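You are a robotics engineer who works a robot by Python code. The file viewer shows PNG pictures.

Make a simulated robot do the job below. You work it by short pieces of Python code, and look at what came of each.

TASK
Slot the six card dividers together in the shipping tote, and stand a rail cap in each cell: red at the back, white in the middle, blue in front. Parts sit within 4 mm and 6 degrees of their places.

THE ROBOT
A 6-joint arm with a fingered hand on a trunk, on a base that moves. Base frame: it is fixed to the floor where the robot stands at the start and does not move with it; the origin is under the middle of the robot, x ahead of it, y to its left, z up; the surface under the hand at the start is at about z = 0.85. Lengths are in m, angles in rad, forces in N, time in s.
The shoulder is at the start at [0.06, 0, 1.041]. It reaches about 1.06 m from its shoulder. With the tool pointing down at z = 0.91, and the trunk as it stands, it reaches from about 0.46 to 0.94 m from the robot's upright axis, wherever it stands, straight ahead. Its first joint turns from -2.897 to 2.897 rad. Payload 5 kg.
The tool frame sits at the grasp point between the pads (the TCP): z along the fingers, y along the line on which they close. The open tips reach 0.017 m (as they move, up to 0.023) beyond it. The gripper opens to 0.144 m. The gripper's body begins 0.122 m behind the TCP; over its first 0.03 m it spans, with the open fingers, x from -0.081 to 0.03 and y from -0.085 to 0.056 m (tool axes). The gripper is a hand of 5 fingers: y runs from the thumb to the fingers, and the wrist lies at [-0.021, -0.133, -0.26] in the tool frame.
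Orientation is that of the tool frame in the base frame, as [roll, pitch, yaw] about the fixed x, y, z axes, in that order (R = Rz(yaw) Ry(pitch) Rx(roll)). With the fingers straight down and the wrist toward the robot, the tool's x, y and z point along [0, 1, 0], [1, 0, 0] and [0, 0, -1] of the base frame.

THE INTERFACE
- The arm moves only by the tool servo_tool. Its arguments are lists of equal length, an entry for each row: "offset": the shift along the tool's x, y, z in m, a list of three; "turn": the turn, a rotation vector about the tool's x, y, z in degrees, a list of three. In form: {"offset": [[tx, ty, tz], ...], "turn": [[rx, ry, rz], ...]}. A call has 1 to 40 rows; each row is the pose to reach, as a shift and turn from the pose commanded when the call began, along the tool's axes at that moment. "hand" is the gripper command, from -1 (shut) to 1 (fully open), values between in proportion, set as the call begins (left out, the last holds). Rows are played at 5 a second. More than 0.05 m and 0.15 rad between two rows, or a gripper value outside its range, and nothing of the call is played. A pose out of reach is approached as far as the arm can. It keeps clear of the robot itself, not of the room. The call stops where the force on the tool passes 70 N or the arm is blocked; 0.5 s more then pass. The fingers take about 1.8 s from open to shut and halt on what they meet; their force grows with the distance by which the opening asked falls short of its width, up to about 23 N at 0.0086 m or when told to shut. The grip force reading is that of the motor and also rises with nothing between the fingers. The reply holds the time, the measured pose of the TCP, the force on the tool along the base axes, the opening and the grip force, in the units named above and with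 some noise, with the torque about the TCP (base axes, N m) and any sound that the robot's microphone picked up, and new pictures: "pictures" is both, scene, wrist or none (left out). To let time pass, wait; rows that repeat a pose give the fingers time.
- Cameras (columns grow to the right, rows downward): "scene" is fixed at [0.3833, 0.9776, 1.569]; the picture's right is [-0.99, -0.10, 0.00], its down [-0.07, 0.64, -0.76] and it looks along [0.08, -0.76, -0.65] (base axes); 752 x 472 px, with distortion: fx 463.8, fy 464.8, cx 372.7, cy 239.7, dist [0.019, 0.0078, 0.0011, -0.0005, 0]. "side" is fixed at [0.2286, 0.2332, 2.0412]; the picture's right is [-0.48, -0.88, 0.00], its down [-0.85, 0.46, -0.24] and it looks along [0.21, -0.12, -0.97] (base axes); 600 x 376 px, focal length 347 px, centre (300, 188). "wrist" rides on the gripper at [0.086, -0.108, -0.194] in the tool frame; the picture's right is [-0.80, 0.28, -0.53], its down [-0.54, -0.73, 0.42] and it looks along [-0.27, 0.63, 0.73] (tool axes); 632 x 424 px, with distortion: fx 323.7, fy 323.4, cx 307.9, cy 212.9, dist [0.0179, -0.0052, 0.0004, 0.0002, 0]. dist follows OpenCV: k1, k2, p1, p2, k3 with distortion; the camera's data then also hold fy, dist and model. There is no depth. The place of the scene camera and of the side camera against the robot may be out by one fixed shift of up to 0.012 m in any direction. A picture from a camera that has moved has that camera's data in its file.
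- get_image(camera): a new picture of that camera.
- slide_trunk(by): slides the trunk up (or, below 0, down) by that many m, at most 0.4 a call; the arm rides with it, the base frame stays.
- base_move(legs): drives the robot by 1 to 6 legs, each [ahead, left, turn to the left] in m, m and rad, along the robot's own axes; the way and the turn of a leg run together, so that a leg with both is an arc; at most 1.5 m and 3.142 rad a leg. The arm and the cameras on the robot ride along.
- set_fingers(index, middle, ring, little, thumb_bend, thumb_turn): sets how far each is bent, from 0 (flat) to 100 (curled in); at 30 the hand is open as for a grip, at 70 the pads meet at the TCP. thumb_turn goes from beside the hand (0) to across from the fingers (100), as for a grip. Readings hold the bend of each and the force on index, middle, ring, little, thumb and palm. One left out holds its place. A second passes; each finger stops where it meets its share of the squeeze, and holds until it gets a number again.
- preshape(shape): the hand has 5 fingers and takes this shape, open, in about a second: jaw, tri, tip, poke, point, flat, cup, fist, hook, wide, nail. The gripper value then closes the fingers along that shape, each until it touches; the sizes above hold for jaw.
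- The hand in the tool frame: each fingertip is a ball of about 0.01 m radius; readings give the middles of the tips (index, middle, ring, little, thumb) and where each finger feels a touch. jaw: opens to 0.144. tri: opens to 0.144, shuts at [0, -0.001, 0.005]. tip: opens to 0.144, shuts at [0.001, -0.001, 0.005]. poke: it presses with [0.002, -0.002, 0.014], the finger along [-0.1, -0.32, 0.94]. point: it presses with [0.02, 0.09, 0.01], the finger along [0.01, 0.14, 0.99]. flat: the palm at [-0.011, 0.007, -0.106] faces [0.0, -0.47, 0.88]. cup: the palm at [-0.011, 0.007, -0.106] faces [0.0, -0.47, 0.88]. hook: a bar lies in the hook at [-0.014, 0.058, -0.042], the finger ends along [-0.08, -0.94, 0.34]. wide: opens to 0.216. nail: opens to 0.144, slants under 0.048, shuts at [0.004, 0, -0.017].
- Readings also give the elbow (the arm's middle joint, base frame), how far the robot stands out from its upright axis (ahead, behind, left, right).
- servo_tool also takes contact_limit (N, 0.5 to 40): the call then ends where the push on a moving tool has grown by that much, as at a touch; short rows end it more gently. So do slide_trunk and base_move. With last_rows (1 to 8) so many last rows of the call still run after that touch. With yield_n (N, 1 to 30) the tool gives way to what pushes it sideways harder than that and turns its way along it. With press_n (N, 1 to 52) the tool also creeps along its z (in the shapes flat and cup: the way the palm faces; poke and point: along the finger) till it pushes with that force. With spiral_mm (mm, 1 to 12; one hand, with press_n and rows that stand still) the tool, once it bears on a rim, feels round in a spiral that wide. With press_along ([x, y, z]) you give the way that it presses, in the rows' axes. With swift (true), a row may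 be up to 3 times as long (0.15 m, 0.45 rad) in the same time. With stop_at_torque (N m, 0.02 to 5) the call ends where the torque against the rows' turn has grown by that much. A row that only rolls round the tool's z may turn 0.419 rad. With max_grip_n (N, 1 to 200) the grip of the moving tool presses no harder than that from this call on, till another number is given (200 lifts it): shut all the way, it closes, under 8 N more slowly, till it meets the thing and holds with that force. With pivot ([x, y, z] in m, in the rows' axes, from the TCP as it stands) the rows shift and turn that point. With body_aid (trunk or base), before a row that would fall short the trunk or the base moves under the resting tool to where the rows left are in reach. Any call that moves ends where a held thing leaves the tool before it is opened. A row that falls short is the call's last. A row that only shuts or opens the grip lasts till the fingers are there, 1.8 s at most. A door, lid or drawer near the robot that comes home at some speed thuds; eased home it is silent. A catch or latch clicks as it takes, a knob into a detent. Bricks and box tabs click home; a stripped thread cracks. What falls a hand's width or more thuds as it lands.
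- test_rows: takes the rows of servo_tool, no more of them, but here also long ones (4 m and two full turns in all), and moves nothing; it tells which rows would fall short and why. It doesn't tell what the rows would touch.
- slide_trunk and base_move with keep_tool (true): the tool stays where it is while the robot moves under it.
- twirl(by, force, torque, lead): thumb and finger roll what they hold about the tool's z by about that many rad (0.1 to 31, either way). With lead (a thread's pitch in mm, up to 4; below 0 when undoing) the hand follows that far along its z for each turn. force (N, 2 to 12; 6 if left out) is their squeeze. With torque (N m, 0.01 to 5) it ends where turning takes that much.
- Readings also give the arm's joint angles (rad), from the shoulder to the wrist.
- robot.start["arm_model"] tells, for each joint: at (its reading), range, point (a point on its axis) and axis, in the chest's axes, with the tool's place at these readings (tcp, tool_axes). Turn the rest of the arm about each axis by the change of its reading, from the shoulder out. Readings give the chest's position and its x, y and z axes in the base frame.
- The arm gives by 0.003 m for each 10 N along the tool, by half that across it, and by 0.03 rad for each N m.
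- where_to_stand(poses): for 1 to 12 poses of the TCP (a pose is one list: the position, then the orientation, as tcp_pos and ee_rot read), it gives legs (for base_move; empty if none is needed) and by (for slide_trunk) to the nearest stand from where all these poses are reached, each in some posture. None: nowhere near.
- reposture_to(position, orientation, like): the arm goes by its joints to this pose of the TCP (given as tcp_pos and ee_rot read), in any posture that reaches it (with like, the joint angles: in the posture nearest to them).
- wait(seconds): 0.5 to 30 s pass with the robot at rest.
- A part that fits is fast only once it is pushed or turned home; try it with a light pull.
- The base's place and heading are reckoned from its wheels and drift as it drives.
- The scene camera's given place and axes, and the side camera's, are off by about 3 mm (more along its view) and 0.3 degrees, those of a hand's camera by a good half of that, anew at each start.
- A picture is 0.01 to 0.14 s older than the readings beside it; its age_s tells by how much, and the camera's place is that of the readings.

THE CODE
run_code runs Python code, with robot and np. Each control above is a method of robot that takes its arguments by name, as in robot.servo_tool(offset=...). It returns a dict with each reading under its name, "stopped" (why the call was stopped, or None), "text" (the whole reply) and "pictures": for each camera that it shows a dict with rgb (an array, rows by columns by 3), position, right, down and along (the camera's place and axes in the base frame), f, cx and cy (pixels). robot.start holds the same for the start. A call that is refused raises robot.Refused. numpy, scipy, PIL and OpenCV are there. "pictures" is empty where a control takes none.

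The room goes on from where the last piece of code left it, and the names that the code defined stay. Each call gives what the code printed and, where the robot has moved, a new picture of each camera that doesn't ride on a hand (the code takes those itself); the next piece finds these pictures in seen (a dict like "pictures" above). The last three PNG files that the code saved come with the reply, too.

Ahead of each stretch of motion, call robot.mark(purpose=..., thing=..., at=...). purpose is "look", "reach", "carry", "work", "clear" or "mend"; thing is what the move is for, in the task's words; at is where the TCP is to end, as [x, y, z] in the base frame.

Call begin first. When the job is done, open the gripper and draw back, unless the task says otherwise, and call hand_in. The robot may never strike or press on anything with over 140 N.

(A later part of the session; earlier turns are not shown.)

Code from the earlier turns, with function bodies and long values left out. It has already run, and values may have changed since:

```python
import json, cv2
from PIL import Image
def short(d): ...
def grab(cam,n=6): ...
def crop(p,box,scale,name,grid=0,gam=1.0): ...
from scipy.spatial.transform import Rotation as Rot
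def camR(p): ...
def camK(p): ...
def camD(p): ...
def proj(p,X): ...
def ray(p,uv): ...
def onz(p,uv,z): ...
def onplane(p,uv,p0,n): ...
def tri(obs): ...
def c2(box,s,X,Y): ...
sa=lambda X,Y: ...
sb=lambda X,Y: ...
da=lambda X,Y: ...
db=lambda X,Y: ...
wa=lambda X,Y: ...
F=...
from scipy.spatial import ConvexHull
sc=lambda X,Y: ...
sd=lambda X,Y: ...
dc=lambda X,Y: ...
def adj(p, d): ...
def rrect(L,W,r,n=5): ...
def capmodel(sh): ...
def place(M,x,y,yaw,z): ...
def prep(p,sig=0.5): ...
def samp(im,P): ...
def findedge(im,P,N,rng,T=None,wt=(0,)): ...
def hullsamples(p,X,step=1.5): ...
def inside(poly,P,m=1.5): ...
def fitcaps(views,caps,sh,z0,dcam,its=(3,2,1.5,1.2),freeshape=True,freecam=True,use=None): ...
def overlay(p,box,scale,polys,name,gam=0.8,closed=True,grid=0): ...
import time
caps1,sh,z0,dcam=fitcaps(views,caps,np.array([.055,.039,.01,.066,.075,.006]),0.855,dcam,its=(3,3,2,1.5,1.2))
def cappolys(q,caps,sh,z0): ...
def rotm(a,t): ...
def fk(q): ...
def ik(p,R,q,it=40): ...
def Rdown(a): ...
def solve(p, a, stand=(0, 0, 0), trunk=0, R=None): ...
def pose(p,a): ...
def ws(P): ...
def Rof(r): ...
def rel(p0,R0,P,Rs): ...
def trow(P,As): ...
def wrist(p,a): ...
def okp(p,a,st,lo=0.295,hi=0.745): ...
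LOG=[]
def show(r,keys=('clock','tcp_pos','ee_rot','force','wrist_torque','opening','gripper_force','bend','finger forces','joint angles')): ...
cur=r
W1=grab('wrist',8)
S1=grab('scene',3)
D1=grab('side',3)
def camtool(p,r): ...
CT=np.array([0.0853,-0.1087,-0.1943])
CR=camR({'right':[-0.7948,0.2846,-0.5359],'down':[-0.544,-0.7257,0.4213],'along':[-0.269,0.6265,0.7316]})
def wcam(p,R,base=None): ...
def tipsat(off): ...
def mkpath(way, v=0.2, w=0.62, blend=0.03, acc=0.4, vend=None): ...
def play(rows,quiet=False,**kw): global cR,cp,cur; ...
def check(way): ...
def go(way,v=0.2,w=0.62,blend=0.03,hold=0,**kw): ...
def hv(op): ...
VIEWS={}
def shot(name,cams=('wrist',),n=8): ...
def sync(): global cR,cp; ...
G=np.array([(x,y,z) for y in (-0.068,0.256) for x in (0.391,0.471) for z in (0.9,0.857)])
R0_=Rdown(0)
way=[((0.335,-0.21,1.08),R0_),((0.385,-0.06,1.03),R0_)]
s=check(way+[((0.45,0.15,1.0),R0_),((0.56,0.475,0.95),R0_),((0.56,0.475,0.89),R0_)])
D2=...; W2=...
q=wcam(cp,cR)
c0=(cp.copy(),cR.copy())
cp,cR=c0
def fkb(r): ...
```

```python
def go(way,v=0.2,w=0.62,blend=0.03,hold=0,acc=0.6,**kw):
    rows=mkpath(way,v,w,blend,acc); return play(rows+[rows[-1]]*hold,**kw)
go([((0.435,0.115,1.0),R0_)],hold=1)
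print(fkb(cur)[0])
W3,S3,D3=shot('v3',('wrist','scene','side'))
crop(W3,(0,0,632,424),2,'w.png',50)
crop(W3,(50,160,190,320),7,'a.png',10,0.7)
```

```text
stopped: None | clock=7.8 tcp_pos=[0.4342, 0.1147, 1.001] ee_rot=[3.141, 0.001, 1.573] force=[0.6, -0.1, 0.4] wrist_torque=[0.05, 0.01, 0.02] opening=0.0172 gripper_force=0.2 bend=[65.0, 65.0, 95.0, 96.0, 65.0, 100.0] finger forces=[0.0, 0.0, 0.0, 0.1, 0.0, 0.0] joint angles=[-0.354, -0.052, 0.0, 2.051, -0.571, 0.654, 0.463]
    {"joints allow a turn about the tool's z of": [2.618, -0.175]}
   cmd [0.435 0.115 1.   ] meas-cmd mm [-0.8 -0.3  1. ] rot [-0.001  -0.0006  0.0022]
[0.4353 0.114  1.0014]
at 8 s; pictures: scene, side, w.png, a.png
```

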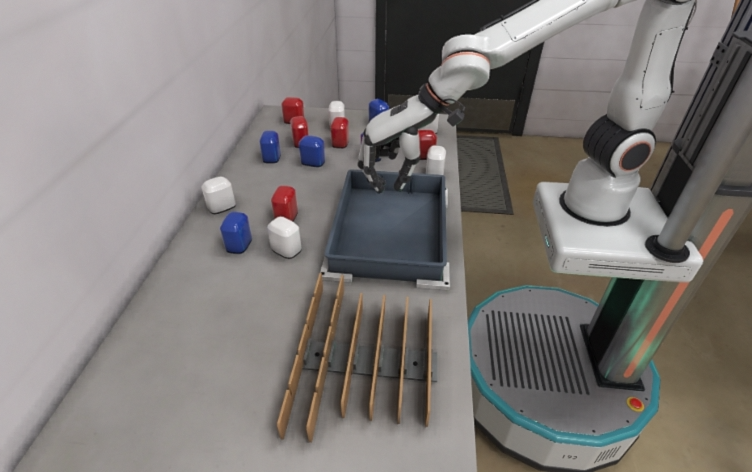

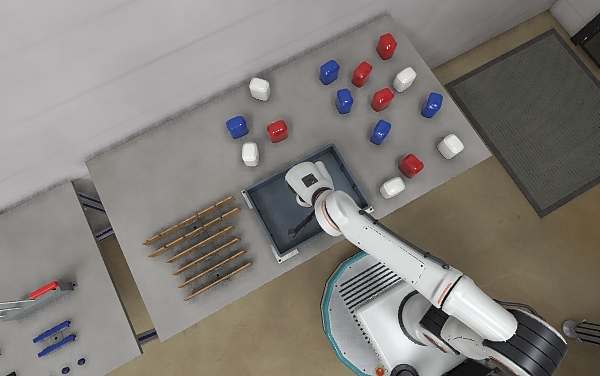

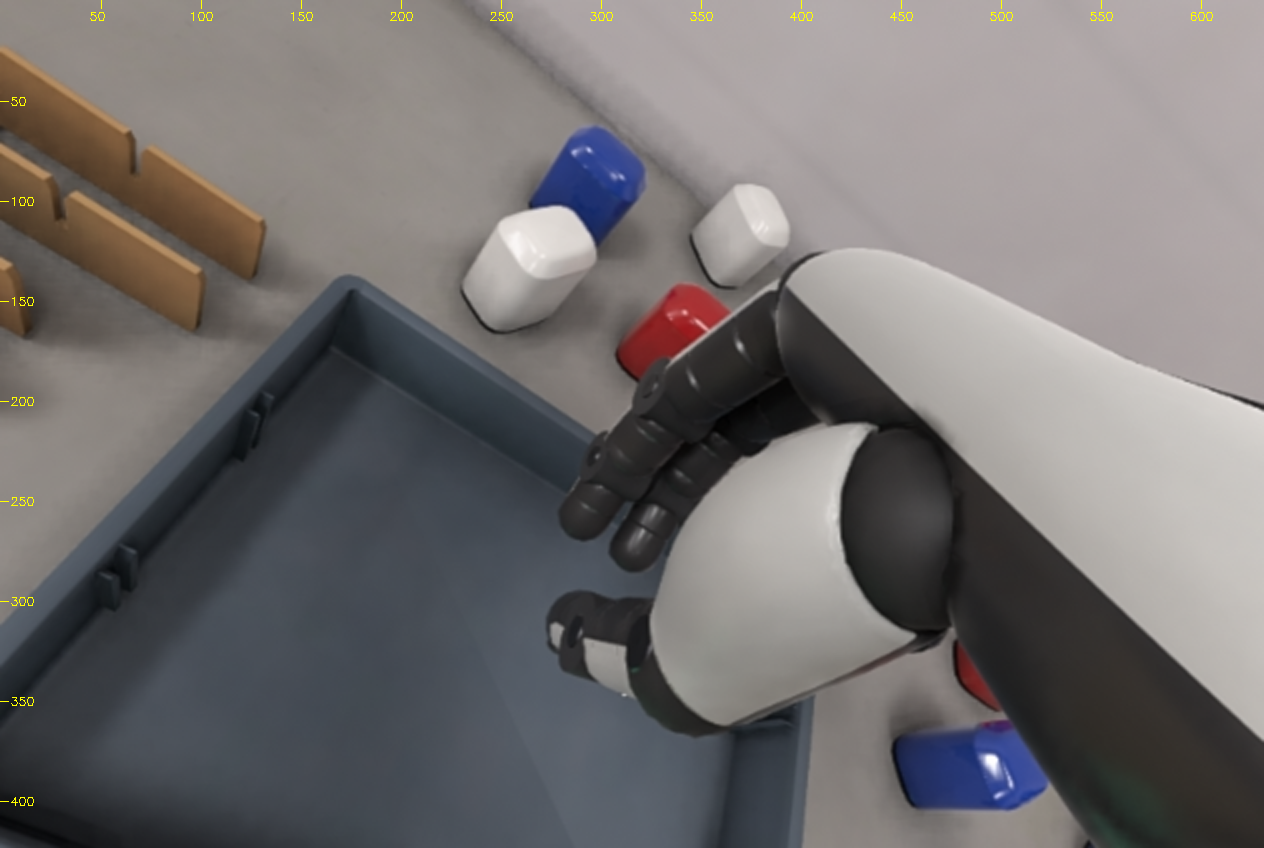

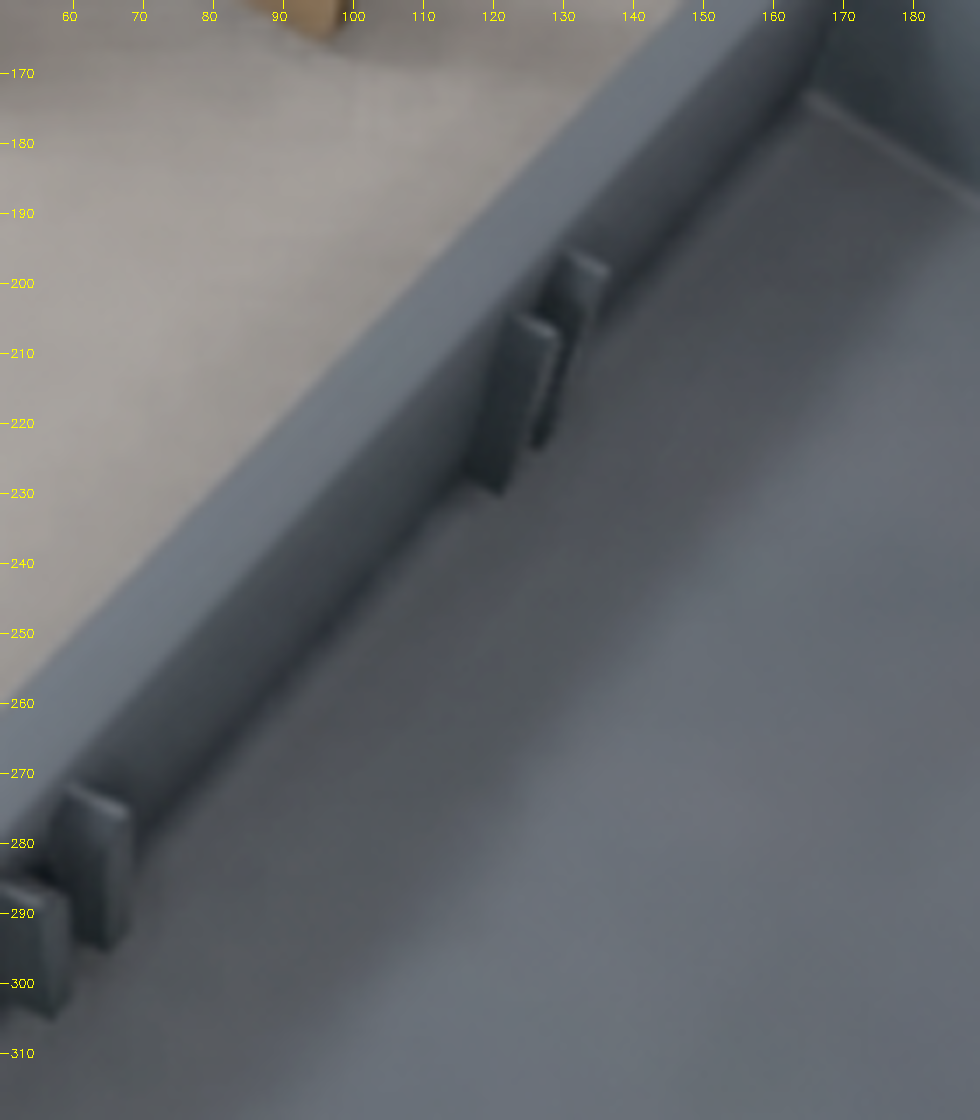

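```python
PAR={};PRI={}
def setp(k,v,sig,mean=None):
    PAR[k]=np.array(v,float).copy(); PRI[k]=(np.array(v if mean is None else mean,float).copy(),np.ones(len(PAR[k]))*np.array(sig,float))
def RV(v): return Rot.from_rotvec(v).as_matrix()
def toolpose(p,P):
    d=P['d_'+p['name']]; return p['tp']+d[:3], RV(d[3:])@p['tR']
def camof(p,P):
    if p['kind']=='wrist':
        t,R=toolpose(p,P); c=P['cal']; q={k:p[k] for k in('f','fy','cx','cy','dist')}
        q['position']=t+R@(CT+c[:3]); M=CR@RV(c[3:]).T@R.T
    else:
        d=P[p['kind']]; q={k:p[k] for k in('f','fy','cx','cy','dist') if k in p}; q['position']=p['position']+d[:3]; M=camR(p)@RV(d[3:]).T
    q['right'],q['down'],q['along']=M; return q
def camkeys(p): return ['cal','d_'+p['name']] if p['kind']=='wrist' else [p['kind']]
def reg(name,p,kind,read=None,occ=None):
    p['name']=name; p['kind']=kind; VIEWS[name]=p
    if read is not None: p['read']={k:v for k,v in read.items() if k not in('pictures','text')}
    if 'read' in p: p['tp']=np.array(p['read']['tcp_pos']); p['tR']=Rof(p['read'])
    if kind=='wrist': setp('d_'+name,np.zeros(6),[.001]*3+[.002]*3)
    if occ is not None: p['occ']=occ
def hull_planes(V):
    e=ConvexHull(V).equations; return np.unique(e.round(7),axis=0)
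def box(x0,x1,y0,y1,z0,z1): return np.array([(x,y,z) for x in(x0,x1) for y in(y0,y1) for z in(z0,z1)],float)
def blocked(o,X,solids,eps=0.0015,grow=0.0):
    D=X-o; Ln=np.linalg.norm(D,axis=1); out=np.zeros(len(X),bool)
    for E in solids:
        den=D@E[:,:3].T; num=-(E[:,:3]@o+E[:,3]-grow)[None,:]
        with np.errstate(divide='ignore',invalid='ignore'): t=num/den
        t0=np.where(den<0,t,-np.inf).max(1); t1=np.where(den>0,t,np.inf).min(1)
        out|=(np.minimum(t1,1)-np.maximum(t0,0))*Ln>eps
    return out
def ball(c,r):
    u=np.random.RandomState(0).randn(40,3); u=np.vstack([u,np.eye(3),-np.eye(3)]); return c+r*1.08*u/np.linalg.norm(u,axis=1)[:,None]
def handsolids(p):
    # rough solids of hand and arm, for hiding edges
    r=p['read']; t,R=p['tp'],p['tR']; T=np.array(r['fingertips']); out=[]
    kn=np.array([[0.012,0.042,-0.092],[-0.013,0.048,-0.092],[-0.037,0.043,-0.094],[-0.058,0.035,-0.10],[0.0,-0.056,-0.125]])
    for i in range(5):
        if i<4: mid=(T[i]+kn[i])/2+(np.array([0,0.022,0.004]) if T[i][2]>-0.04 else np.array([0,0.018,0.028]))
        else: mid=(T[i]+kn[i])/2+np.array([0,-0.014,0.0])
        out.append(np.vstack([ball(T[i],0.012),ball(mid,0.019)])); out.append(np.vstack([ball(mid,0.019 if i<4 else 0.025),ball(kn[i],0.019 if i<4 else 0.026)]))
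    out.append(np.vstack([ball(kn[0],0.024),ball(kn[3],0.024),ball(np.array([-0.021,-0.06,-0.165]),0.055)]))
    out.append(np.vstack([ball(np.array([-0.021,-0.06,-0.165]),0.05),ball(np.array([-0.021,-0.133,-0.26]),0.08)]))
    out.append(np.vstack([ball(np.array([-0.021,-0.08,-0.19]),0.025),ball(CT,0.032)]))
    out=[t+V@R.T for V in out]
    w=t+R@np.array([-0.021,-0.133,-0.26]); el=np.array(r['elbow']); shd=np.array(r['chest position'])+np.array([0.06,0,0])
    out.append(np.vstack([ball(w,0.075),ball(el,0.1)])); out.append(np.vstack([ball(shd,0.09),ball(el,0.1)]))
    return [hull_planes(V) for V in out]
def handmask(p):
    r=p['read']; T=np.array(r['fingertips']); q=wcam(np.zeros(3),np.eye(3)); U=proj(q,T); m=np.zeros((424,632),np.uint8)
    cv2.fillPoly(m,[np.array([[385,135],[405,121],[440,119],[632,196],[632,424],[536,424],[470,322],[430,325],[385,200]])],1)
    def cap(a,b,ra,rb):
        ang=np.linspace(0,6.283,20)[:,None]; c=np.c_[np.cos(ang),np.sin(ang)]
        cv2.fillConvexPoly(m,cv2.convexHull(np.vstack([np.array(a)+ra*c,np.array(b)+rb*c]).astype(np.int32)),1)
    w=np.clip((T[0][1]-0.016)/0.065,-0.2,1); mid=np.array([330,199])*(1-w)+np.array([352,176])*w
    cap(U[0],mid,18,25); cap(mid,(395,165),25,32)
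    if T[1][2]>-0.04: cap(U[1],(350,225) if w<0.5 else (365,200),17,20); cap((350,225) if w<0.5 else (365,200),(410,190),20,25)
    w=np.clip((-T[4][1]-0.021)/0.062,-0.2,1); mid=np.array([362,322])*(1-w)+np.array([358,345])*w
    cap(U[4],mid,22,52); cap(mid,(425,266),52,60); cap((372,280),(420,262),50,50)
    if w>0.1: cap(U[4]+np.array([10,12]),mid,28,40)
    return m>0
def pr(q,X):
    Xc=(X-q['position'])@np.array([q['right'],q['down'],q['along']]).T
    x=Xc[:,0]/Xc[:,2]; y=Xc[:,1]/Xc[:,2]; k1,k2,p1,p2,k3=camD(q); r2=x*x+y*y; f=1+k1*r2+k2*r2*r2
    return np.c_[q['f']*(x*f+2*p1*x*y+p2*(r2+2*x*x))+q['cx'],q.get('fy',q['f'])*(y*f+p1*(r2+2*y*y)+2*p2*x*y)+q['cy']]
class Tote:
    name='tote'
    def keys(s,p): return ['tote','toteS']
    def verts(s,P,p):
        a,b,zr,w,zf=P['toteS']; sq=np.array([(1,1),(-1,1),(-1,-1),(1,-1)])
        M=np.vstack([np.c_[sq*[a,b],[zr]*4],np.c_[sq*[a+w,b+w],[zr]*4],np.c_[sq*[a,b],[zf]*4]])
        return place(M,*P['tote'],0)
    def edges(s,P,p,q):
        V=s.verts(P,p); c=V[:4].mean(0); E=[]
        for i in range(4):
            j=(i+1)%4; m=(V[i]+V[j])/2; far=(m-c)@(m-q['position'])/np.linalg.norm(m-c)/np.linalg.norm(m-q['position'])
            if abs(far)>0.1 or p['kind']=='wrist': E.append((i,j,0.03,0.97,1.0))
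            if far>0.0: E.append((4+i,4+j,0.06,0.94,1.0))
            if far>0.25 and p['kind']=='wrist': E.append((8+i,8+j,0.05,0.95,0.25))
        return E
    def solids(s,P,p):
        a,b,zr,w,zf=P['toteS']
        return [place(B,*P['tote'],0) for B in (box(a,a+w,-b-w,b+w,zf,zr),box(-a-w,-a,-b-w,b+w,zf,zr),box(-a-w,a+w,b,b+w,zf,zr),box(-a-w,a+w,-b-w,-b,zf,zr))]
class Cap:
    def __init__(s,name,key=None,z='z0'): s.name=name; s.key=key or name; s.z=z
    def keys(s,p): return [s.key,'capS',s.z]
    def verts(s,P,p): return place(capmodel(P['capS']),*P[s.key],P[s.z][0])
    def edges(s,P,p,q):
        V=s.verts(P,p)
        if ((V-q['position'])@q['along']).min()<0.05: return []
        h=ConvexHull(pr(q,V)).vertices; return [(h[i],h[(i+1)%len(h)],0,1,0.5 if max(h[i],h[(i+1)%len(h)])<20 else 1.0) for i in range(len(h))]
    def solids(s,P,p): return [s.verts(P,p)]
def observe(p,objs,rng,others=(),gmin=6):
    q=camof(p,PAR); im=prep(p); H_,W_=im.shape[:2]; out=[]; o=q['position']; wr=p['kind']=='wrist'
    sol={ob:[hull_planes(V) for V in ob.solids(PAR,p)] for ob in list(objs)+list(others)}
    if 'hs' not in p: p['hs']=handmask(p) if wr else handsolids(p)
    step=3.0 if wr else 1.5
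    for ob in objs:
        V=ob.verts(PAR,p); I=[];J=[];T=[];Wg=[]; carry=0.0
        for i,j,a,b,wg in ob.edges(PAR,p,q):
            dz=(V[[i,j]]-o)@q['along']
            if dz.max()<0.05: continue
            L=np.linalg.norm(np.cross(V[j]-V[i],((V[i]+V[j])/2-o)/np.linalg.norm((V[i]+V[j])/2-o)))*(b-a)*q['f']/max(dz.mean(),0.1)/step+carry
            n=int(L+0.5); carry=L-n
            for t in (np.arange(n)+0.5)/max(n,1): I.append(i);J.append(j);T.append(a+(b-a)*t);Wg.append(wg)
        if not I: continue
        I,J,T,Wg=map(np.array,(I,J,T,Wg)); X=V[I]*(1-T[:,None])+V[J]*T[:,None]
        Xc=(X-o)@q['along']; ok=Xc>0.05; ok&=np.linalg.norm(X-o,axis=1)<1.7*Xc
        U=pr(q,X); d=V[J]-V[I]; Tn=pr(q,X+1e-4*d/np.linalg.norm(d,axis=1)[:,None])-U; Tn/=np.linalg.norm(Tn,axis=1)[:,None]+1e-12; N=np.c_[Tn[:,1],-Tn[:,0]]
        ok&=(U[:,0]>3)&(U[:,0]<W_-4)&(U[:,1]>3)&(U[:,1]<H_-4)
        if not ok.any(): continue
        if wr: Ui=np.clip(U.round().astype(int),0,[W_-1,H_-1]); ok&=~p['hs'][Ui[:,1],Ui[:,0]]
        else: ok&=~blocked(o,X,p['hs'])
        for o2,S in sol.items():
            if o2 is ob:
                if not isinstance(ob,Cap): ok&=~blocked(o,X,S,0.002)
            else: ok&=~blocked(o,X,S,0.003,0.0015 if wr else 0.003)
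        if ok.sum()<2: continue
        I,J,T,Wg,U,N=[a[ok] for a in (I,J,T,Wg,U,N)]
        t,g=findedge(im,U,N,rng*(1.5 if wr else 1),wt=(-1,0,1) if wr else (0,)); ok=g>gmin
        if ok.sum()<2: continue
        out.append(dict(p=p,ob=ob,I=I[ok],J=J[ok],T=T[ok][:,None],N=N[ok],Q=(U+t[:,None]*N)[ok],w=(Wg*np.minimum(1,g/25))[ok]))
    return out
def bres(b,P):
    if 'fn' in b: return b['fn'](P)
    V=b['ob'].verts(P,b['p']); return ((pr(camof(b['p'],P),V[b['I']]*(1-b['T'])+V[b['J']]*b['T'])-b['Q'])*b['N']).sum(1)
def gn(blocks,free,its=3,sig=1.0,c=0.6):
    idx={};n=0
    for k in free: idx[k]=n; n+=len(PAR[k])
    for it in range(its):
        A=np.zeros((n,n)); g=np.zeros(n)
        for k in free:
            m,s=PRI[k]; ii=idx[k]+np.arange(len(m)); A[ii,ii]+=1/s**2; g[ii]+=(PAR[k]-m)/s**2
        for b in blocks:
            ks=[k for k in dict.fromkeys(b['keys'] if 'fn' in b else b['ob'].keys(b['p'])+camkeys(b['p'])) if k in idx]
            if not ks: continue
            r=bres(b,PAR); J=[];ii=[]
            for k in ks:
                for a in range(len(PAR[k])):
                    PAR[k][a]+=1e-6; J.append((bres(b,PAR)-r)/1e-6); PAR[k][a]-=1e-6; ii.append(idx[k]+a)
            J=np.array(J).T; w=np.ones(len(r)) if 'fn' in b else b['w']/sig**2/(1+(r/c)**2)
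            A[np.ix_(ii,ii)]+=J.T@(J*w[:,None]); g[ii]+=J.T@(w*r)
        dx=-np.linalg.solve(A,g)
        for k in free: PAR[k]+=dx[idx[k]:idx[k]+len(PAR[k])]
    C=np.sqrt(np.diag(np.linalg.inv(A))); return {k:C[idx[k]:idx[k]+len(PAR[k])] for k in free}
def fit(items,free,rngs=(3,2,1.3,1.0),extra=(),verbose=True):
    for rng in rngs:
        B=[b for it in items for b in observe(it[0],it[1],rng,it[2] if len(it)>2 else ())]
        sd=gn(B+list(extra),free,c=max(0.4,rng*0.4))
    if verbose:
        for it in items:
            r=[bres(b,PAR) for b in B if b['p'] is it[0]]
            if r: r=np.concatenate(r); print('  ',it[0]['name'],len(r),'median px',np.median(np.abs(r)).round(2))
    return B,sd
def draw(p,B,box,scale,name,gam=0.8,grid=0):
    c=crop(p,box,scale,None,grid,gam); q=camof(p,PAR)
    for b in B:
        if b.get('p') is not p: continue
        V=b['ob'].verts(PAR,p); U=pr(q,V[b['I']]*(1-b['T'])+V[b['J']]*b['T']); r=bres(b,PAR)
        for u,e in zip(U,r): cv2.circle(c,tuple(((u-np.array(box[:2])+0.5)*scale*16).astype(int).tolist()),16,(0,255,0) if abs(e)<0.7 else (255,0,255),-1,cv2.LINE_AA,4)
    if name: Image.fromarray(c).save(name)
    return c
setp('cal',np.zeros(6),[.002]*3+[.004]*3); setp('scene',dcam['scene'],[.008]*3+[.008]*3,np.zeros(6)); setp('side',dcam['side'],[.008]*3+[.008]*3,np.zeros(6))
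setp('tote',[0.431,0.094,0],[.02,.02,.05]); setp('toteS',[0.120,0.164,0.908,0.008,0.857],0.01); setp('capS',sh,0.005); setp('z0',[z0],0.005)
caps1['B5']=np.array([0.516,-0.483,np.radians(-45)])
for k,v in caps1.items(): setp(k,v,[.03,.03,.5])
reg('v1_wrist',W1,'wrist',LOG[1]); reg('v1_scene',S1,'scene',LOG[1]); reg('v1_side',D1,'side',LOG[1])
for nm in ('v2','v3'):
    for c in ('wrist','scene','side'): reg(nm+'_'+c,VIEWS[nm+'_'+c],c)
TOTE=Tote(); CAPS={k:Cap(k) for k in caps1}; allc=list(CAPS.values())
t0=time.time()
items=[(p,[TOTE]+allc) for p in (W1,W2,W3,S1,D2)]
free=['cal','scene','side','tote','toteS','capS','z0']+list(CAPS)+['d_v1_wrist','d_v2_wrist','d_v3_wrist']
B,sdv=fit(items,free,(4,3,2,1.3,1.0)); print(time.time()-t0)
for k in free: print(k,PAR[k],sdv[k])
Image.fromarray(np.vstack([draw(p,B,(0,0,632,424),1.6,None) for p in (W2,W3)])).save('a.png')
draw(S1,B,(190,85,470,300),4.5,'b.png'); draw(D2,B,(215,20,480,270),4.5,'c.png')
```

```text
v1_wrist 576 median px 0.22
   v2_wrist 778 median px 0.19
   v3_wrist 541 median px 0.25
   v1_scene 1101 median px 0.18
   v2_side 799 median px 0.18
11.358194351196289
cal [ 0.0003  0.0007 -0.0002 -0.0036  0.002   0.0022] [0.0018 0.0018 0.0017 0.0018 0.0015 0.0024]
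scene [-0.005  -0.0043  0.001   0.0025  0.0036  0.0059] [0.0032 0.0034 0.0027 0.0012 0.0014 0.0025]
side [-0.0011 -0.002  -0.0021  0.0015  0.0038 -0.0061] [0.0041 0.0041 0.0037 0.0033 0.0035 0.0026]
tote [ 0.4285  0.0931 -0.0004] [0.002  0.002  0.0025]
toteS [0.1199 0.1649 0.911  0.0088 0.8563] [0.0004 0.0005 0.002  0.0001 0.0021]
capS [0.0663 0.0479 0.0153 0.0655 0.0757 0.0068] [0.0004 0.0004 0.0006 0.0006 0.0007 0.0007]
z0 [0.8516] [0.0021]
W1 [0.8735 0.0423 0.8128] [0.0028 0.0024 0.0415]
B1 [0.7793 0.1822 1.4968] [0.0026 0.0023 0.0281]
R1 [0.6952 0.0646 1.5158] [0.0024 0.0022 0.0228]
W2 [ 0.6644  0.1884 -0.5205] [0.0024 0.0022 0.0202]
B2 [ 0.811  -0.2146 -1.4483] [0.0028 0.0025 0.029 ]
B3 [ 0.6827 -0.2028 -0.1891] [0.0025 0.0023 0.0309]
R2 [ 0.7443 -0.3161 -1.2542] [0.0028 0.0026 0.0375]
R3 [ 0.8011 -0.4601 -0.0467] [0.0031 0.0031 0.0749]
R4 [ 0.6207 -0.3275 -1.5786] [0.0025 0.0025 0.0403]
W3 [ 0.6497 -0.4432 -1.4315] [0.0028 0.003  0.0443]
B4 [ 0.5148 -0.2529 -1.0286] [0.0023 0.0023 0.0169]
W4 [ 0.3232 -0.1804 -1.6545] [0.0021 0.0021 0.0156]
R5 [ 0.3572 -0.278   0.1715] [0.0022 0.0022 0.0278]
W5 [ 0.3503 -0.4418  0.0893] [0.0024 0.0028 0.0741]
B5 [ 0.5143 -0.4734 -0.8417] [0.0025 0.0028 0.0228]
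d_v1_wrist [ 0.0004 -0.0001  0.0006 -0.0003 -0.001  -0.0001] [0.0008 0.0008 0.0008 0.0015 0.0015 0.0013]
d_v2_wrist [-0.0004 -0.0002 -0.0003 -0.0007  0.0002 -0.0008] [0.0006 0.0006 0.0006 0.0014 0.0014 0.0012]
d_v3_wrist [ 0.0002  0.0004 -0.0002  0.0015  0.0001  0.0003] [0.0008 0.0008 0.0007 0.0016 0.0015 0.0013]
at 8 s; pictures: a.png, b.png, c.png
```

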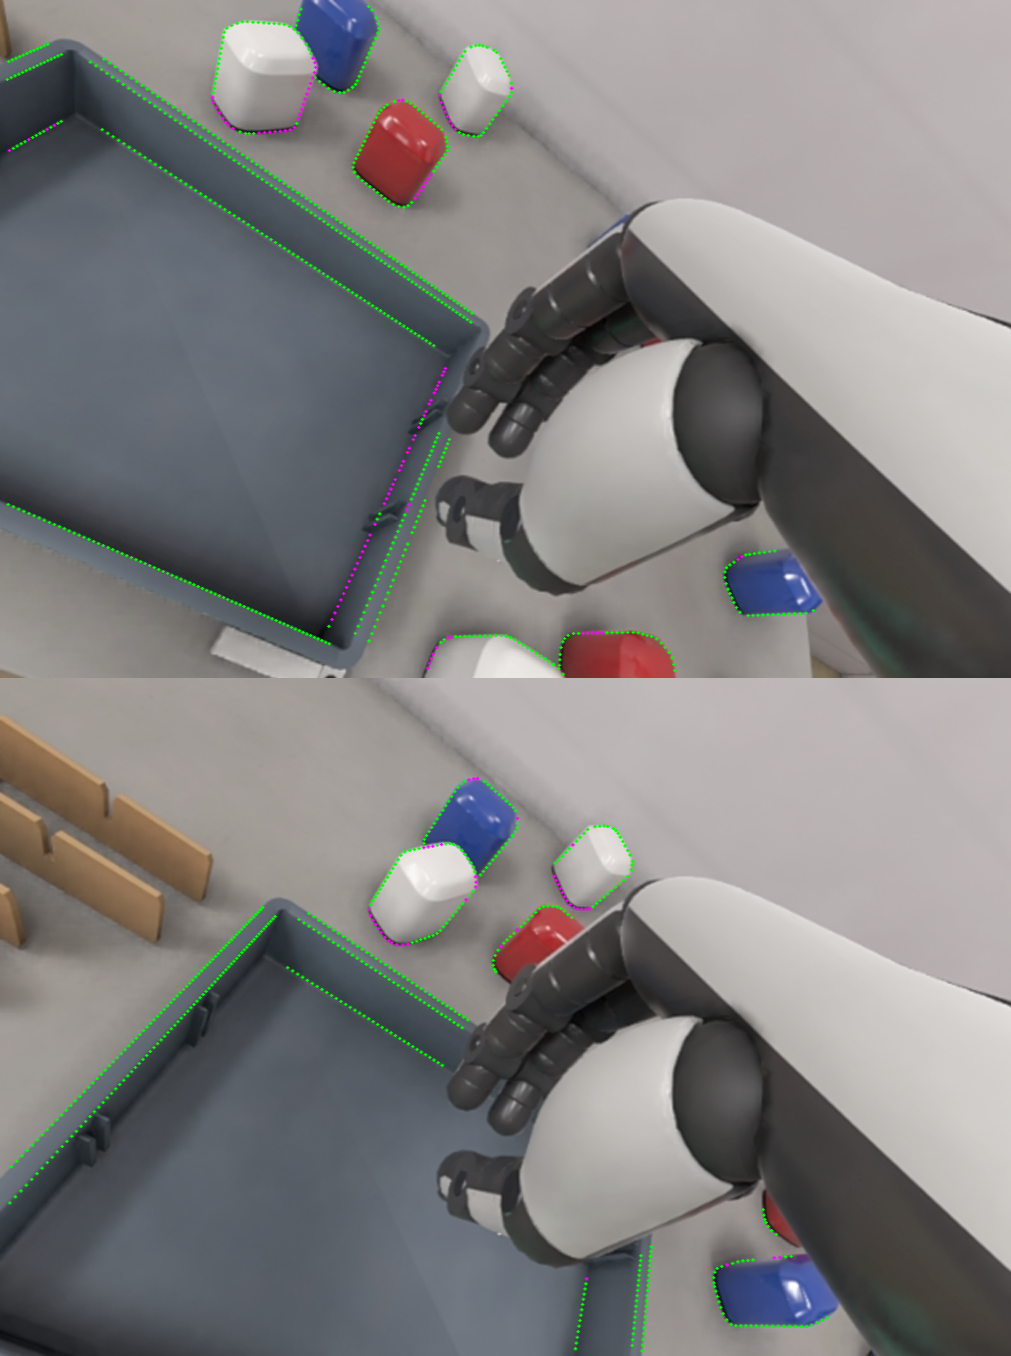

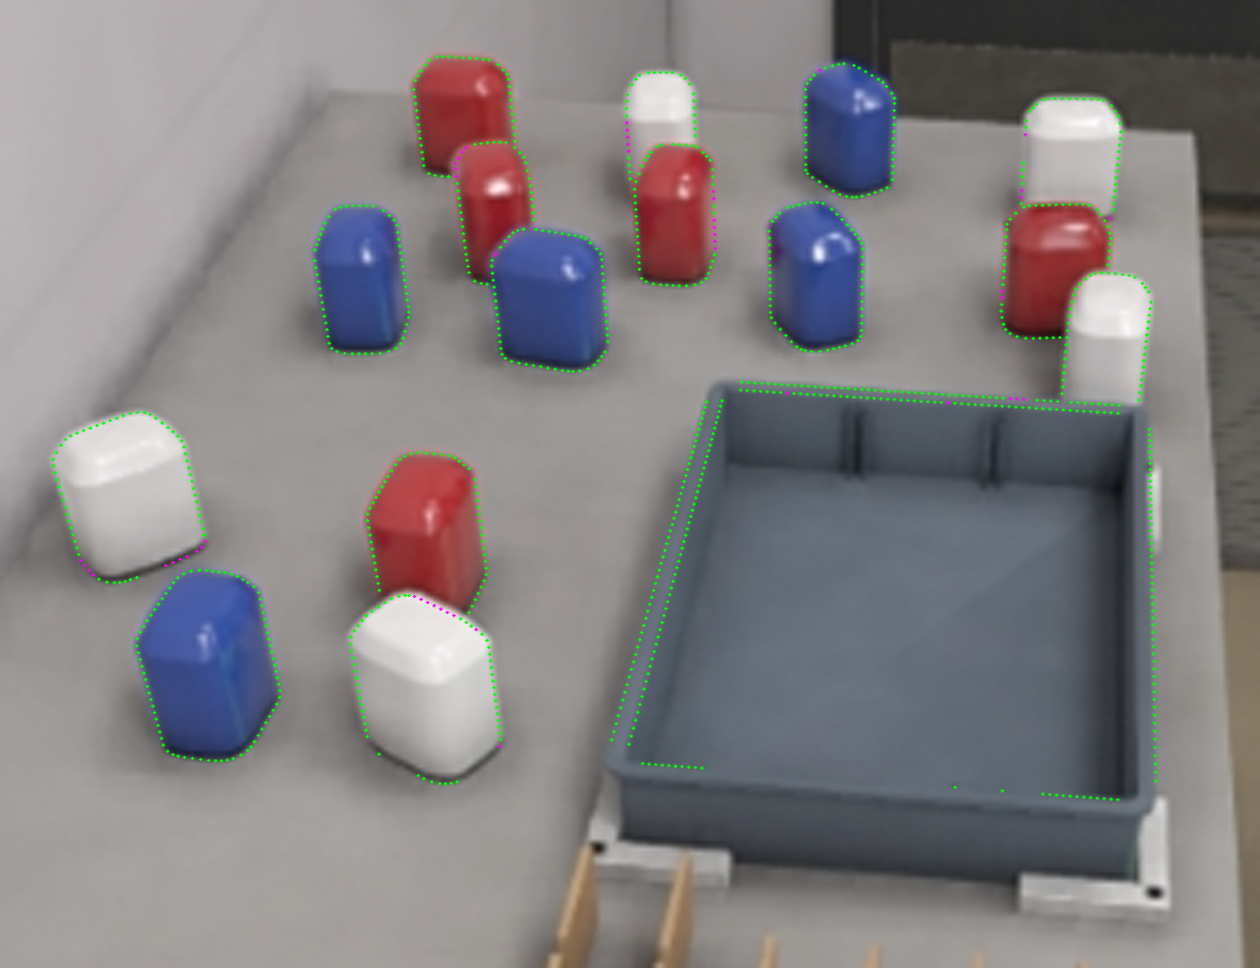

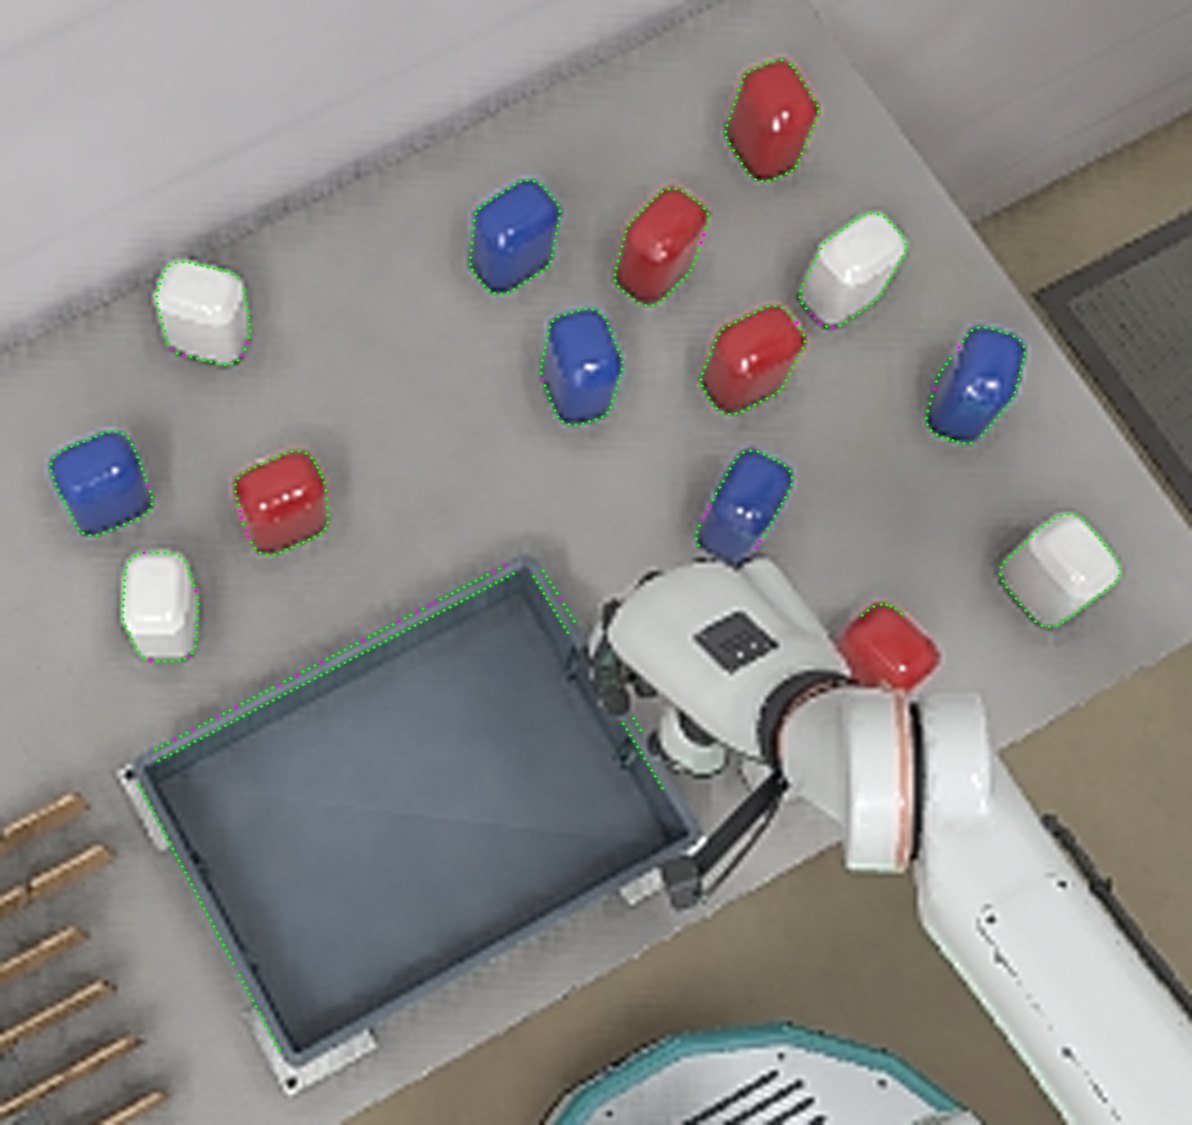

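```python
q3=camof(W3,PAR); q2=camof(W2,PAR); tc=PAR['tote']; tS=PAR['toteS']
w3=lambda X,Y:c2((50,160),7,X,Y); w2=lambda X,Y:c2((190,200),7,X,Y)
yl=tc[1]+tS[1]; yr=tc[1]-tS[1]
print('left wall ends',onplane(q3,[w3(570,252),w3(520,316),w3(72,787),w3(0,884)],(0,yl,0),(0,1,0))-[tc[0],tc[1],0])
for z in (0.902,0.906): print(z,onz(q3,[w3(606,270),w3(555,331),w3(127,812),w3(50,903)],z)-[tc[0],tc[1],0])
print('bottoms',onz(q3,[w3(540,450),w3(500,493),w3(108,950),w3(128,935),w3(55,1018),w3(70,1003)],tS[4])-[tc[0],tc[1],0])
print('right wall ends',onplane(q2,[w2(632,362),w2(605,405),w2(447,803),w2(412,872)],(0,yr,0),(0,1,0))-[tc[0],tc[1],0])
print('bottoms',onz(q2,[w2(474,455),w2(457,492),w2(282,862),w2(252,916)],tS[4])-[tc[0],tc[1],0])
crop(W3,(0,15,145,175),7,'a.png',10,0.8)
qs_=camof(S1,PAR); qd_=camof(D1,PAR)
for k,o in F.items():
    if k[0] in 'LS': print(k,tri([(qs_,o[0][1]),(qd_,o[1][1])]))
```

```text
left wall ends [[ 0.0494  0.1649  0.9007]
 [ 0.0401  0.1649  0.8968]
 [-0.0342  0.1649  0.9035]
 [-0.044   0.1649  0.8972]]
0.902 [[ 0.0491  0.16    0.902 ]
 [ 0.0382  0.1597  0.902 ]
 [-0.0337  0.1595  0.902 ]
 [-0.0446  0.1592  0.902 ]]
0.906 [[ 0.0471  0.1592  0.906 ]
 [ 0.0363  0.1589  0.906 ]
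 [-0.0346  0.1588  0.906 ]
 [-0.0454  0.1585  0.906 ]]
bottoms [[ 0.0432  0.1588  0.8563]
 [ 0.0349  0.1591  0.8563]
 [-0.0375  0.1589  0.8563]
 [-0.0351  0.1583  0.8563]
 [-0.0462  0.1585  0.8563]
 [-0.0442  0.1583  0.8563]]
right wall ends [[ 0.0466 -0.1649  0.9051]
 [ 0.0395 -0.1649  0.9006]
 [-0.0344 -0.1649  0.9056]
 [-0.0447 -0.1649  0.903 ]]
bottoms [[ 0.0425 -0.1594  0.8563]
 [ 0.0344 -0.1594  0.8563]
 [-0.0371 -0.1588  0.8563]
 [-0.0466 -0.1581  0.8563]]
L1 y- (array([0.5554, 0.3125, 0.9081]), [array([-0., -0.]), array([0., 0.])])
L1 y+ (array([0.5573, 0.6337, 0.9033]), [array([-0.4, -0.1]), array([0.1, 0.2])])
L2 y- (array([0.5106, 0.312 , 0.9067]), [array([-0., -0.]), array([0., 0.])])
L2 y+ (array([0.5119, 0.6344, 0.9048]), [array([-0.3, -0.1]), array([0.1, 0.1])])
S1 y- (array([0.4663, 0.3562, 0.9051]), [array([-0.1, -0. ]), array([0. , 0.1])])
S1 y+ (array([0.4667, 0.5898, 0.9043]), [array([-0.2, -0.1]), array([0. , 0.1])])
S2 y- (array([0.4211, 0.3565, 0.9054]), [array([-0., -0.]), array([0., 0.])])
S2 y+ (array([0.422 , 0.5889, 0.9041]), [array([-0.6, -0.2]), array([0.1, 0.3])])
S3 y- (array([0.3761, 0.3568, 0.906 ]), [array([0., 0.]), array([-0., -0.])])
S3 y+ (array([0.3767, 0.5889, 0.9043]), [array([-0.3, -0.1]), array([0. , 0.1])])
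S4 y- (array([0.3308, 0.3561, 0.9049]), [array([0.2, 0. ]), array([-0. , -0.1])])
S4 y+ (array([0.3314, 0.5883, 0.9047]), [array([-0.2, -0.1]), array([0. , 0.1])])
at 8 s; pictures: a.png
```

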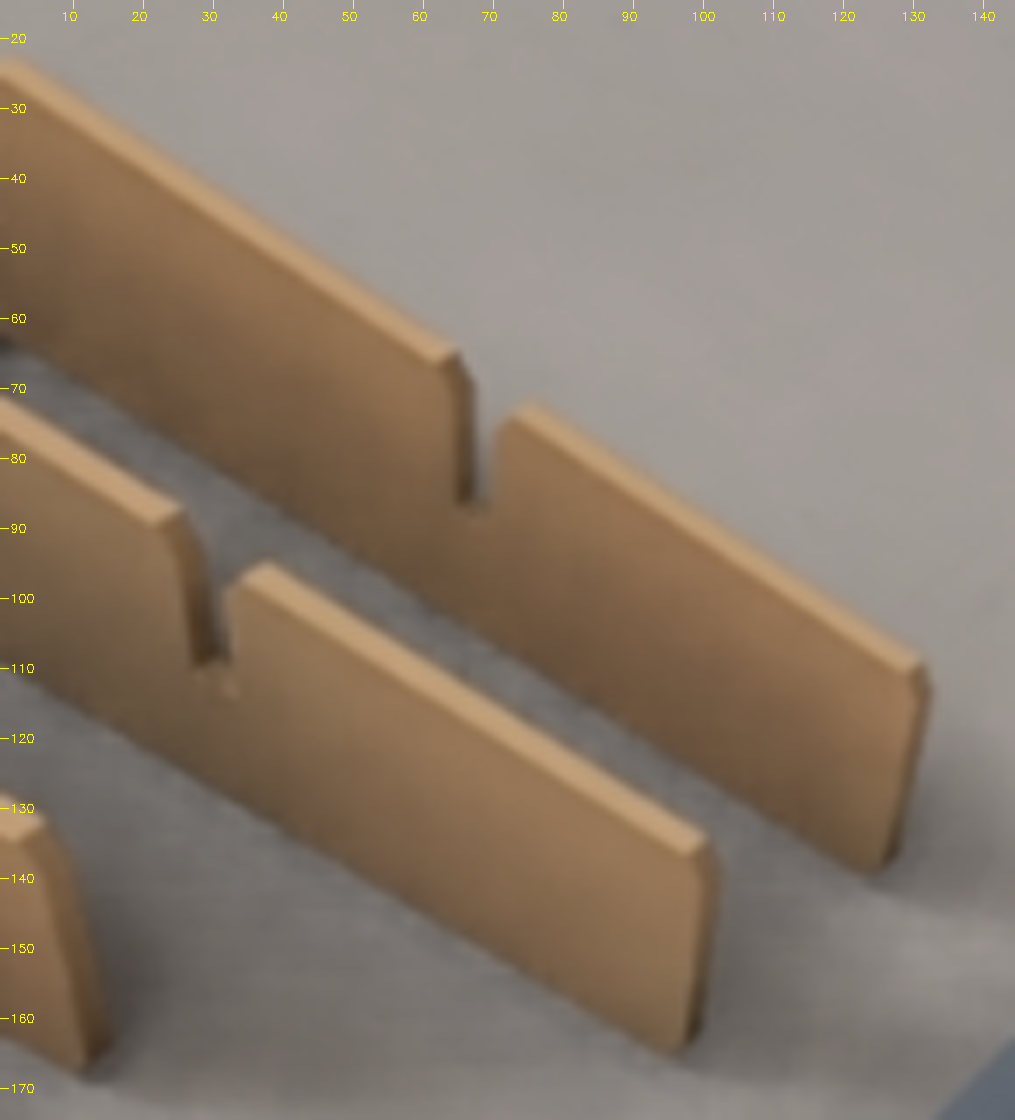

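```python
w3b=lambda X,Y:c2((0,15),7,X,Y)
print(onplane(q3,[w3b(160,527),w3b(178,560),w3b(193,667),w3b(240,705),w3b(228,595),w3b(247,584),w3b(688,852),w3b(703,893),w3b(688,1040),w3b(672,1058)],(0.5087,0,0),(1,0,0))[:,1:])
# card frame: x along its length, y across, z up from the middle of its height
def outline(P,kind):
    H,t,cs,cz,hw,hm,md,sdp=P['cardS']; hl,pitch=P['len'+kind]
    sl=np.array([-1.5,-0.5,0.5,1.5])*pitch if kind=='L' else np.array([-0.5,0.5])*pitch
    O=[(-hl+cs,-H/2),(-hl,-H/2+cz),(-hl,H/2-cz),(-hl+cs,H/2)]
    for s in sl: O+=[(s-hm,H/2),(s-hw,H/2-md),(s-hw,H/2-sdp),(s+hw,H/2-sdp),(s+hw,H/2-md),(s+hm,H/2)]
    O+=[(hl-cs,H/2),(hl,H/2-cz),(hl,-H/2+cz),(hl-cs,-H/2)]
    O=np.array(O)
    if kind=='S': O=(O*[1,-1])[::-1]
    return O,sl
class Card:
    # pose: middle x,y,z, then heading, tip along its length (pitch), lean (roll); in the base frame, or in the tool frame if held
    def __init__(s,name,kind,key=None,held=False): s.name=name; s.kind=kind; s.key=key or name; s.held=held
    def keys(s,p): return [s.key,'cardS','len'+s.kind]+(['d_'+p['name']] if s.held and 'd_'+p['name'] in PAR else [])
    def pose(s,P,p):
        v=P[s.key]; R=Rot.from_euler('xyz',[v[5],v[4],v[3]]).as_matrix()
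        if not s.held: return v[:3],R
        t,Rt=toolpose(p.get('mate',p),P); return t+Rt@v[:3],Rt@np.diag([1,-1,-1.])@R
    def verts(s,P,p):
        O,_=outline(P,s.kind); t=P['cardS'][1]/2; c,R=s.pose(P,p)
        return c+np.vstack([np.c_[O[:,0],np.full(len(O),y),O[:,1]] for y in (-t,t)])@R.T
    def edges(s,P,p,q):
        O,_=outline(P,s.kind); n=len(O); c,R=s.pose(P,p); o=R.T@(q['position']-c); near=0 if o[1]<0 else n; far=n-near; E=[]; t=P['cardS'][1]
        for i in range(n):
            j=(i+1)%n; d=O[j]-O[i]; L=np.linalg.norm(d); nr=np.array([-d[1],d[0]])/L; m=(O[i]+O[j])/2
            v=o-np.array([m[0],0,m[1]]); dist=np.linalg.norm(v); face=nr@v[[0,2]]
            px=q['f']/dist; wpx=t*abs(face)/np.hypot(face,v[1])*px
            if p['kind']!='wrist' and L<0.03: continue
            if L*px<5: continue
            a=min(0.3,1.5/(L*px))
            if p['kind']=='wrist':
                if face>0:
                    E.append((far+i,far+j,a,1-a,1.0 if wpx>2.5 or nr[1]>0.9 else 0.3))
                    if wpx>3: E.append((near+i,near+j,a,1-a,0.7))
                else: E.append((near+i,near+j,a,1-a,1.0 if nr[1]>-0.9 else 0.5))
            else:
                if face>0: E.append((far+i,far+j,a,1-a,0.5))
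                elif abs(v[1])/dist>0.08: E.append((near+i,near+j,a,1-a,0.3))
                else: E.append((near+(i+n//2)%n*0+i,near+j,a,1-a,0.0))
                if face>0 and abs(v[1])/dist<=0.03: E.append((near+i,near+j,a,1-a,0.5))
        return [e for e in E if e[4]>0]
    def solids(s,P,p):
        O,sl=outline(P,s.kind); H,t,cs,cz,hw,hm,md,sdp=P['cardS']; hl=P['len'+s.kind][0]; c,R=s.pose(P,p); sg=1 if s.kind=='L' else -1
        ed=np.r_[-hl-hw+cs/2,sl,hl+hw-cs/2]; Bx=[box(-hl+cs/2,hl-cs/2,-t/2,t/2,-sg*H/2,sg*(H/2-sdp))]+[box(ed[i]+hw+0.0003,ed[i+1]-hw-0.0003,-t/2,t/2,sg*(H/2-sdp),sg*H/2) for i in range(len(ed)-1)]
        return [c+b@R.T for b in Bx]
setp('cardS',[0.05,0.004,0.002,0.005,0.003,0.0055,0.005,0.026],[.003,.001,.001,.002,.001,.001,.002,.002]); setp('lenL',[0.1635,0.0668],.003); setp('lenS',[0.1185,0.0813],.003)
CARDS={}
for k,x in zip(['L1','L2','S1','S2','S3','S4'],[0.5563,0.5113,0.4665,0.4215,0.3764,0.3311]):
    setp(k,[x,0.473,0.880,np.pi/2-0.003,0,0],[.005,.005,.003,.02,.01,.04]); CARDS[k]=Card(k,k[0])
allk=list(CARDS.values())
items=[(p,[TOTE]+allc+allk) for p in (W1,W2,W3,S1,D2)]
free2=free+['cardS','lenL','lenS']+list(CARDS)
B,sdv=fit(items,free2,(2,1.3,1.0))
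for k in ['cal','scene','side','tote','toteS','z0','cardS','lenL','lenS']+list(CARDS): print(k,PAR[k],sdv[k])
draw(W3,B,(0,15,145,175),7,'a.png'); draw(S1,B,(260,260,460,450),6,'b.png'); draw(D2,B,(135,185,265,310),8,'c.png')
```

```text
[[0.3765 0.9067]
 [0.3748 0.9024]
 [0.3748 0.8823]
 [0.3691 0.8802]
 [0.3689 0.9016]
 [0.3663 0.9061]
 [0.311  0.9073]
 [0.3086 0.9007]
 [0.3083 0.8649]
 [0.3102 0.858 ]]
   v1_wrist 577 median px 0.23
   v2_wrist 781 median px 0.18
   v3_wrist 704 median px 0.25
   v1_scene 1879 median px 0.18
   v2_side 1247 median px 0.17
cal [ 0.0005  0.0005 -0.0005 -0.0036  0.0024  0.0025] [0.0016 0.0015 0.0014 0.0017 0.0014 0.0023]
scene [-0.0046 -0.0035  0.0011  0.0023  0.0038  0.0055] [0.0023 0.0026 0.0025 0.0012 0.0013 0.0023]
side [-0.0026 -0.0019 -0.0018  0.0016  0.0029 -0.0059] [0.0039 0.0038 0.0034 0.003  0.0033 0.0023]
tote [ 0.4284  0.0935 -0.0009] [0.0015 0.0016 0.0023]
toteS [0.1199 0.1649 0.9111 0.0088 0.8565] [0.0003 0.0004 0.0014 0.0001 0.0015]
z0 [0.8517] [0.0015]
cardS [0.047  0.0042 0.002  0.005  0.0033 0.0055 0.005  0.026 ] [0.0011 0.0003 0.001  0.002  0.0006 0.001  0.002  0.002 ]
lenL [0.1621 0.0662] [0.001  0.0008]
lenS [0.118  0.0813] [0.0016 0.003 ]
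L1 [ 0.5575  0.4724  0.8765  1.5702 -0.004  -0.0083] [0.0017 0.0019 0.0016 0.0042 0.0074 0.0144]
L2 [0.511  0.4736 0.8814 1.5706 0.0023 0.0283] [0.0016 0.0019 0.0017 0.0036 0.0078 0.0125]
S1 [0.4664 0.4729 0.8806 1.5706 0.0002 0.0073] [0.0016 0.0022 0.0025 0.0042 0.0096 0.0124]
S2 [ 0.4213  0.4724  0.8805  1.5715 -0.0001  0.0077] [0.0016 0.0037 0.0027 0.0046 0.0099 0.0219]
S3 [0.3762 0.4736 0.8807 1.5696 0.0002 0.0009] [0.0016 0.0047 0.0027 0.004  0.0099 0.0262]
S4 [ 0.332   0.4713  0.8795  1.5801 -0.0012 -0.0079] [0.0017 0.004  0.0027 0.0063 0.0099 0.0316]
at 8 s; pictures: a.png, b.png, c.png
```

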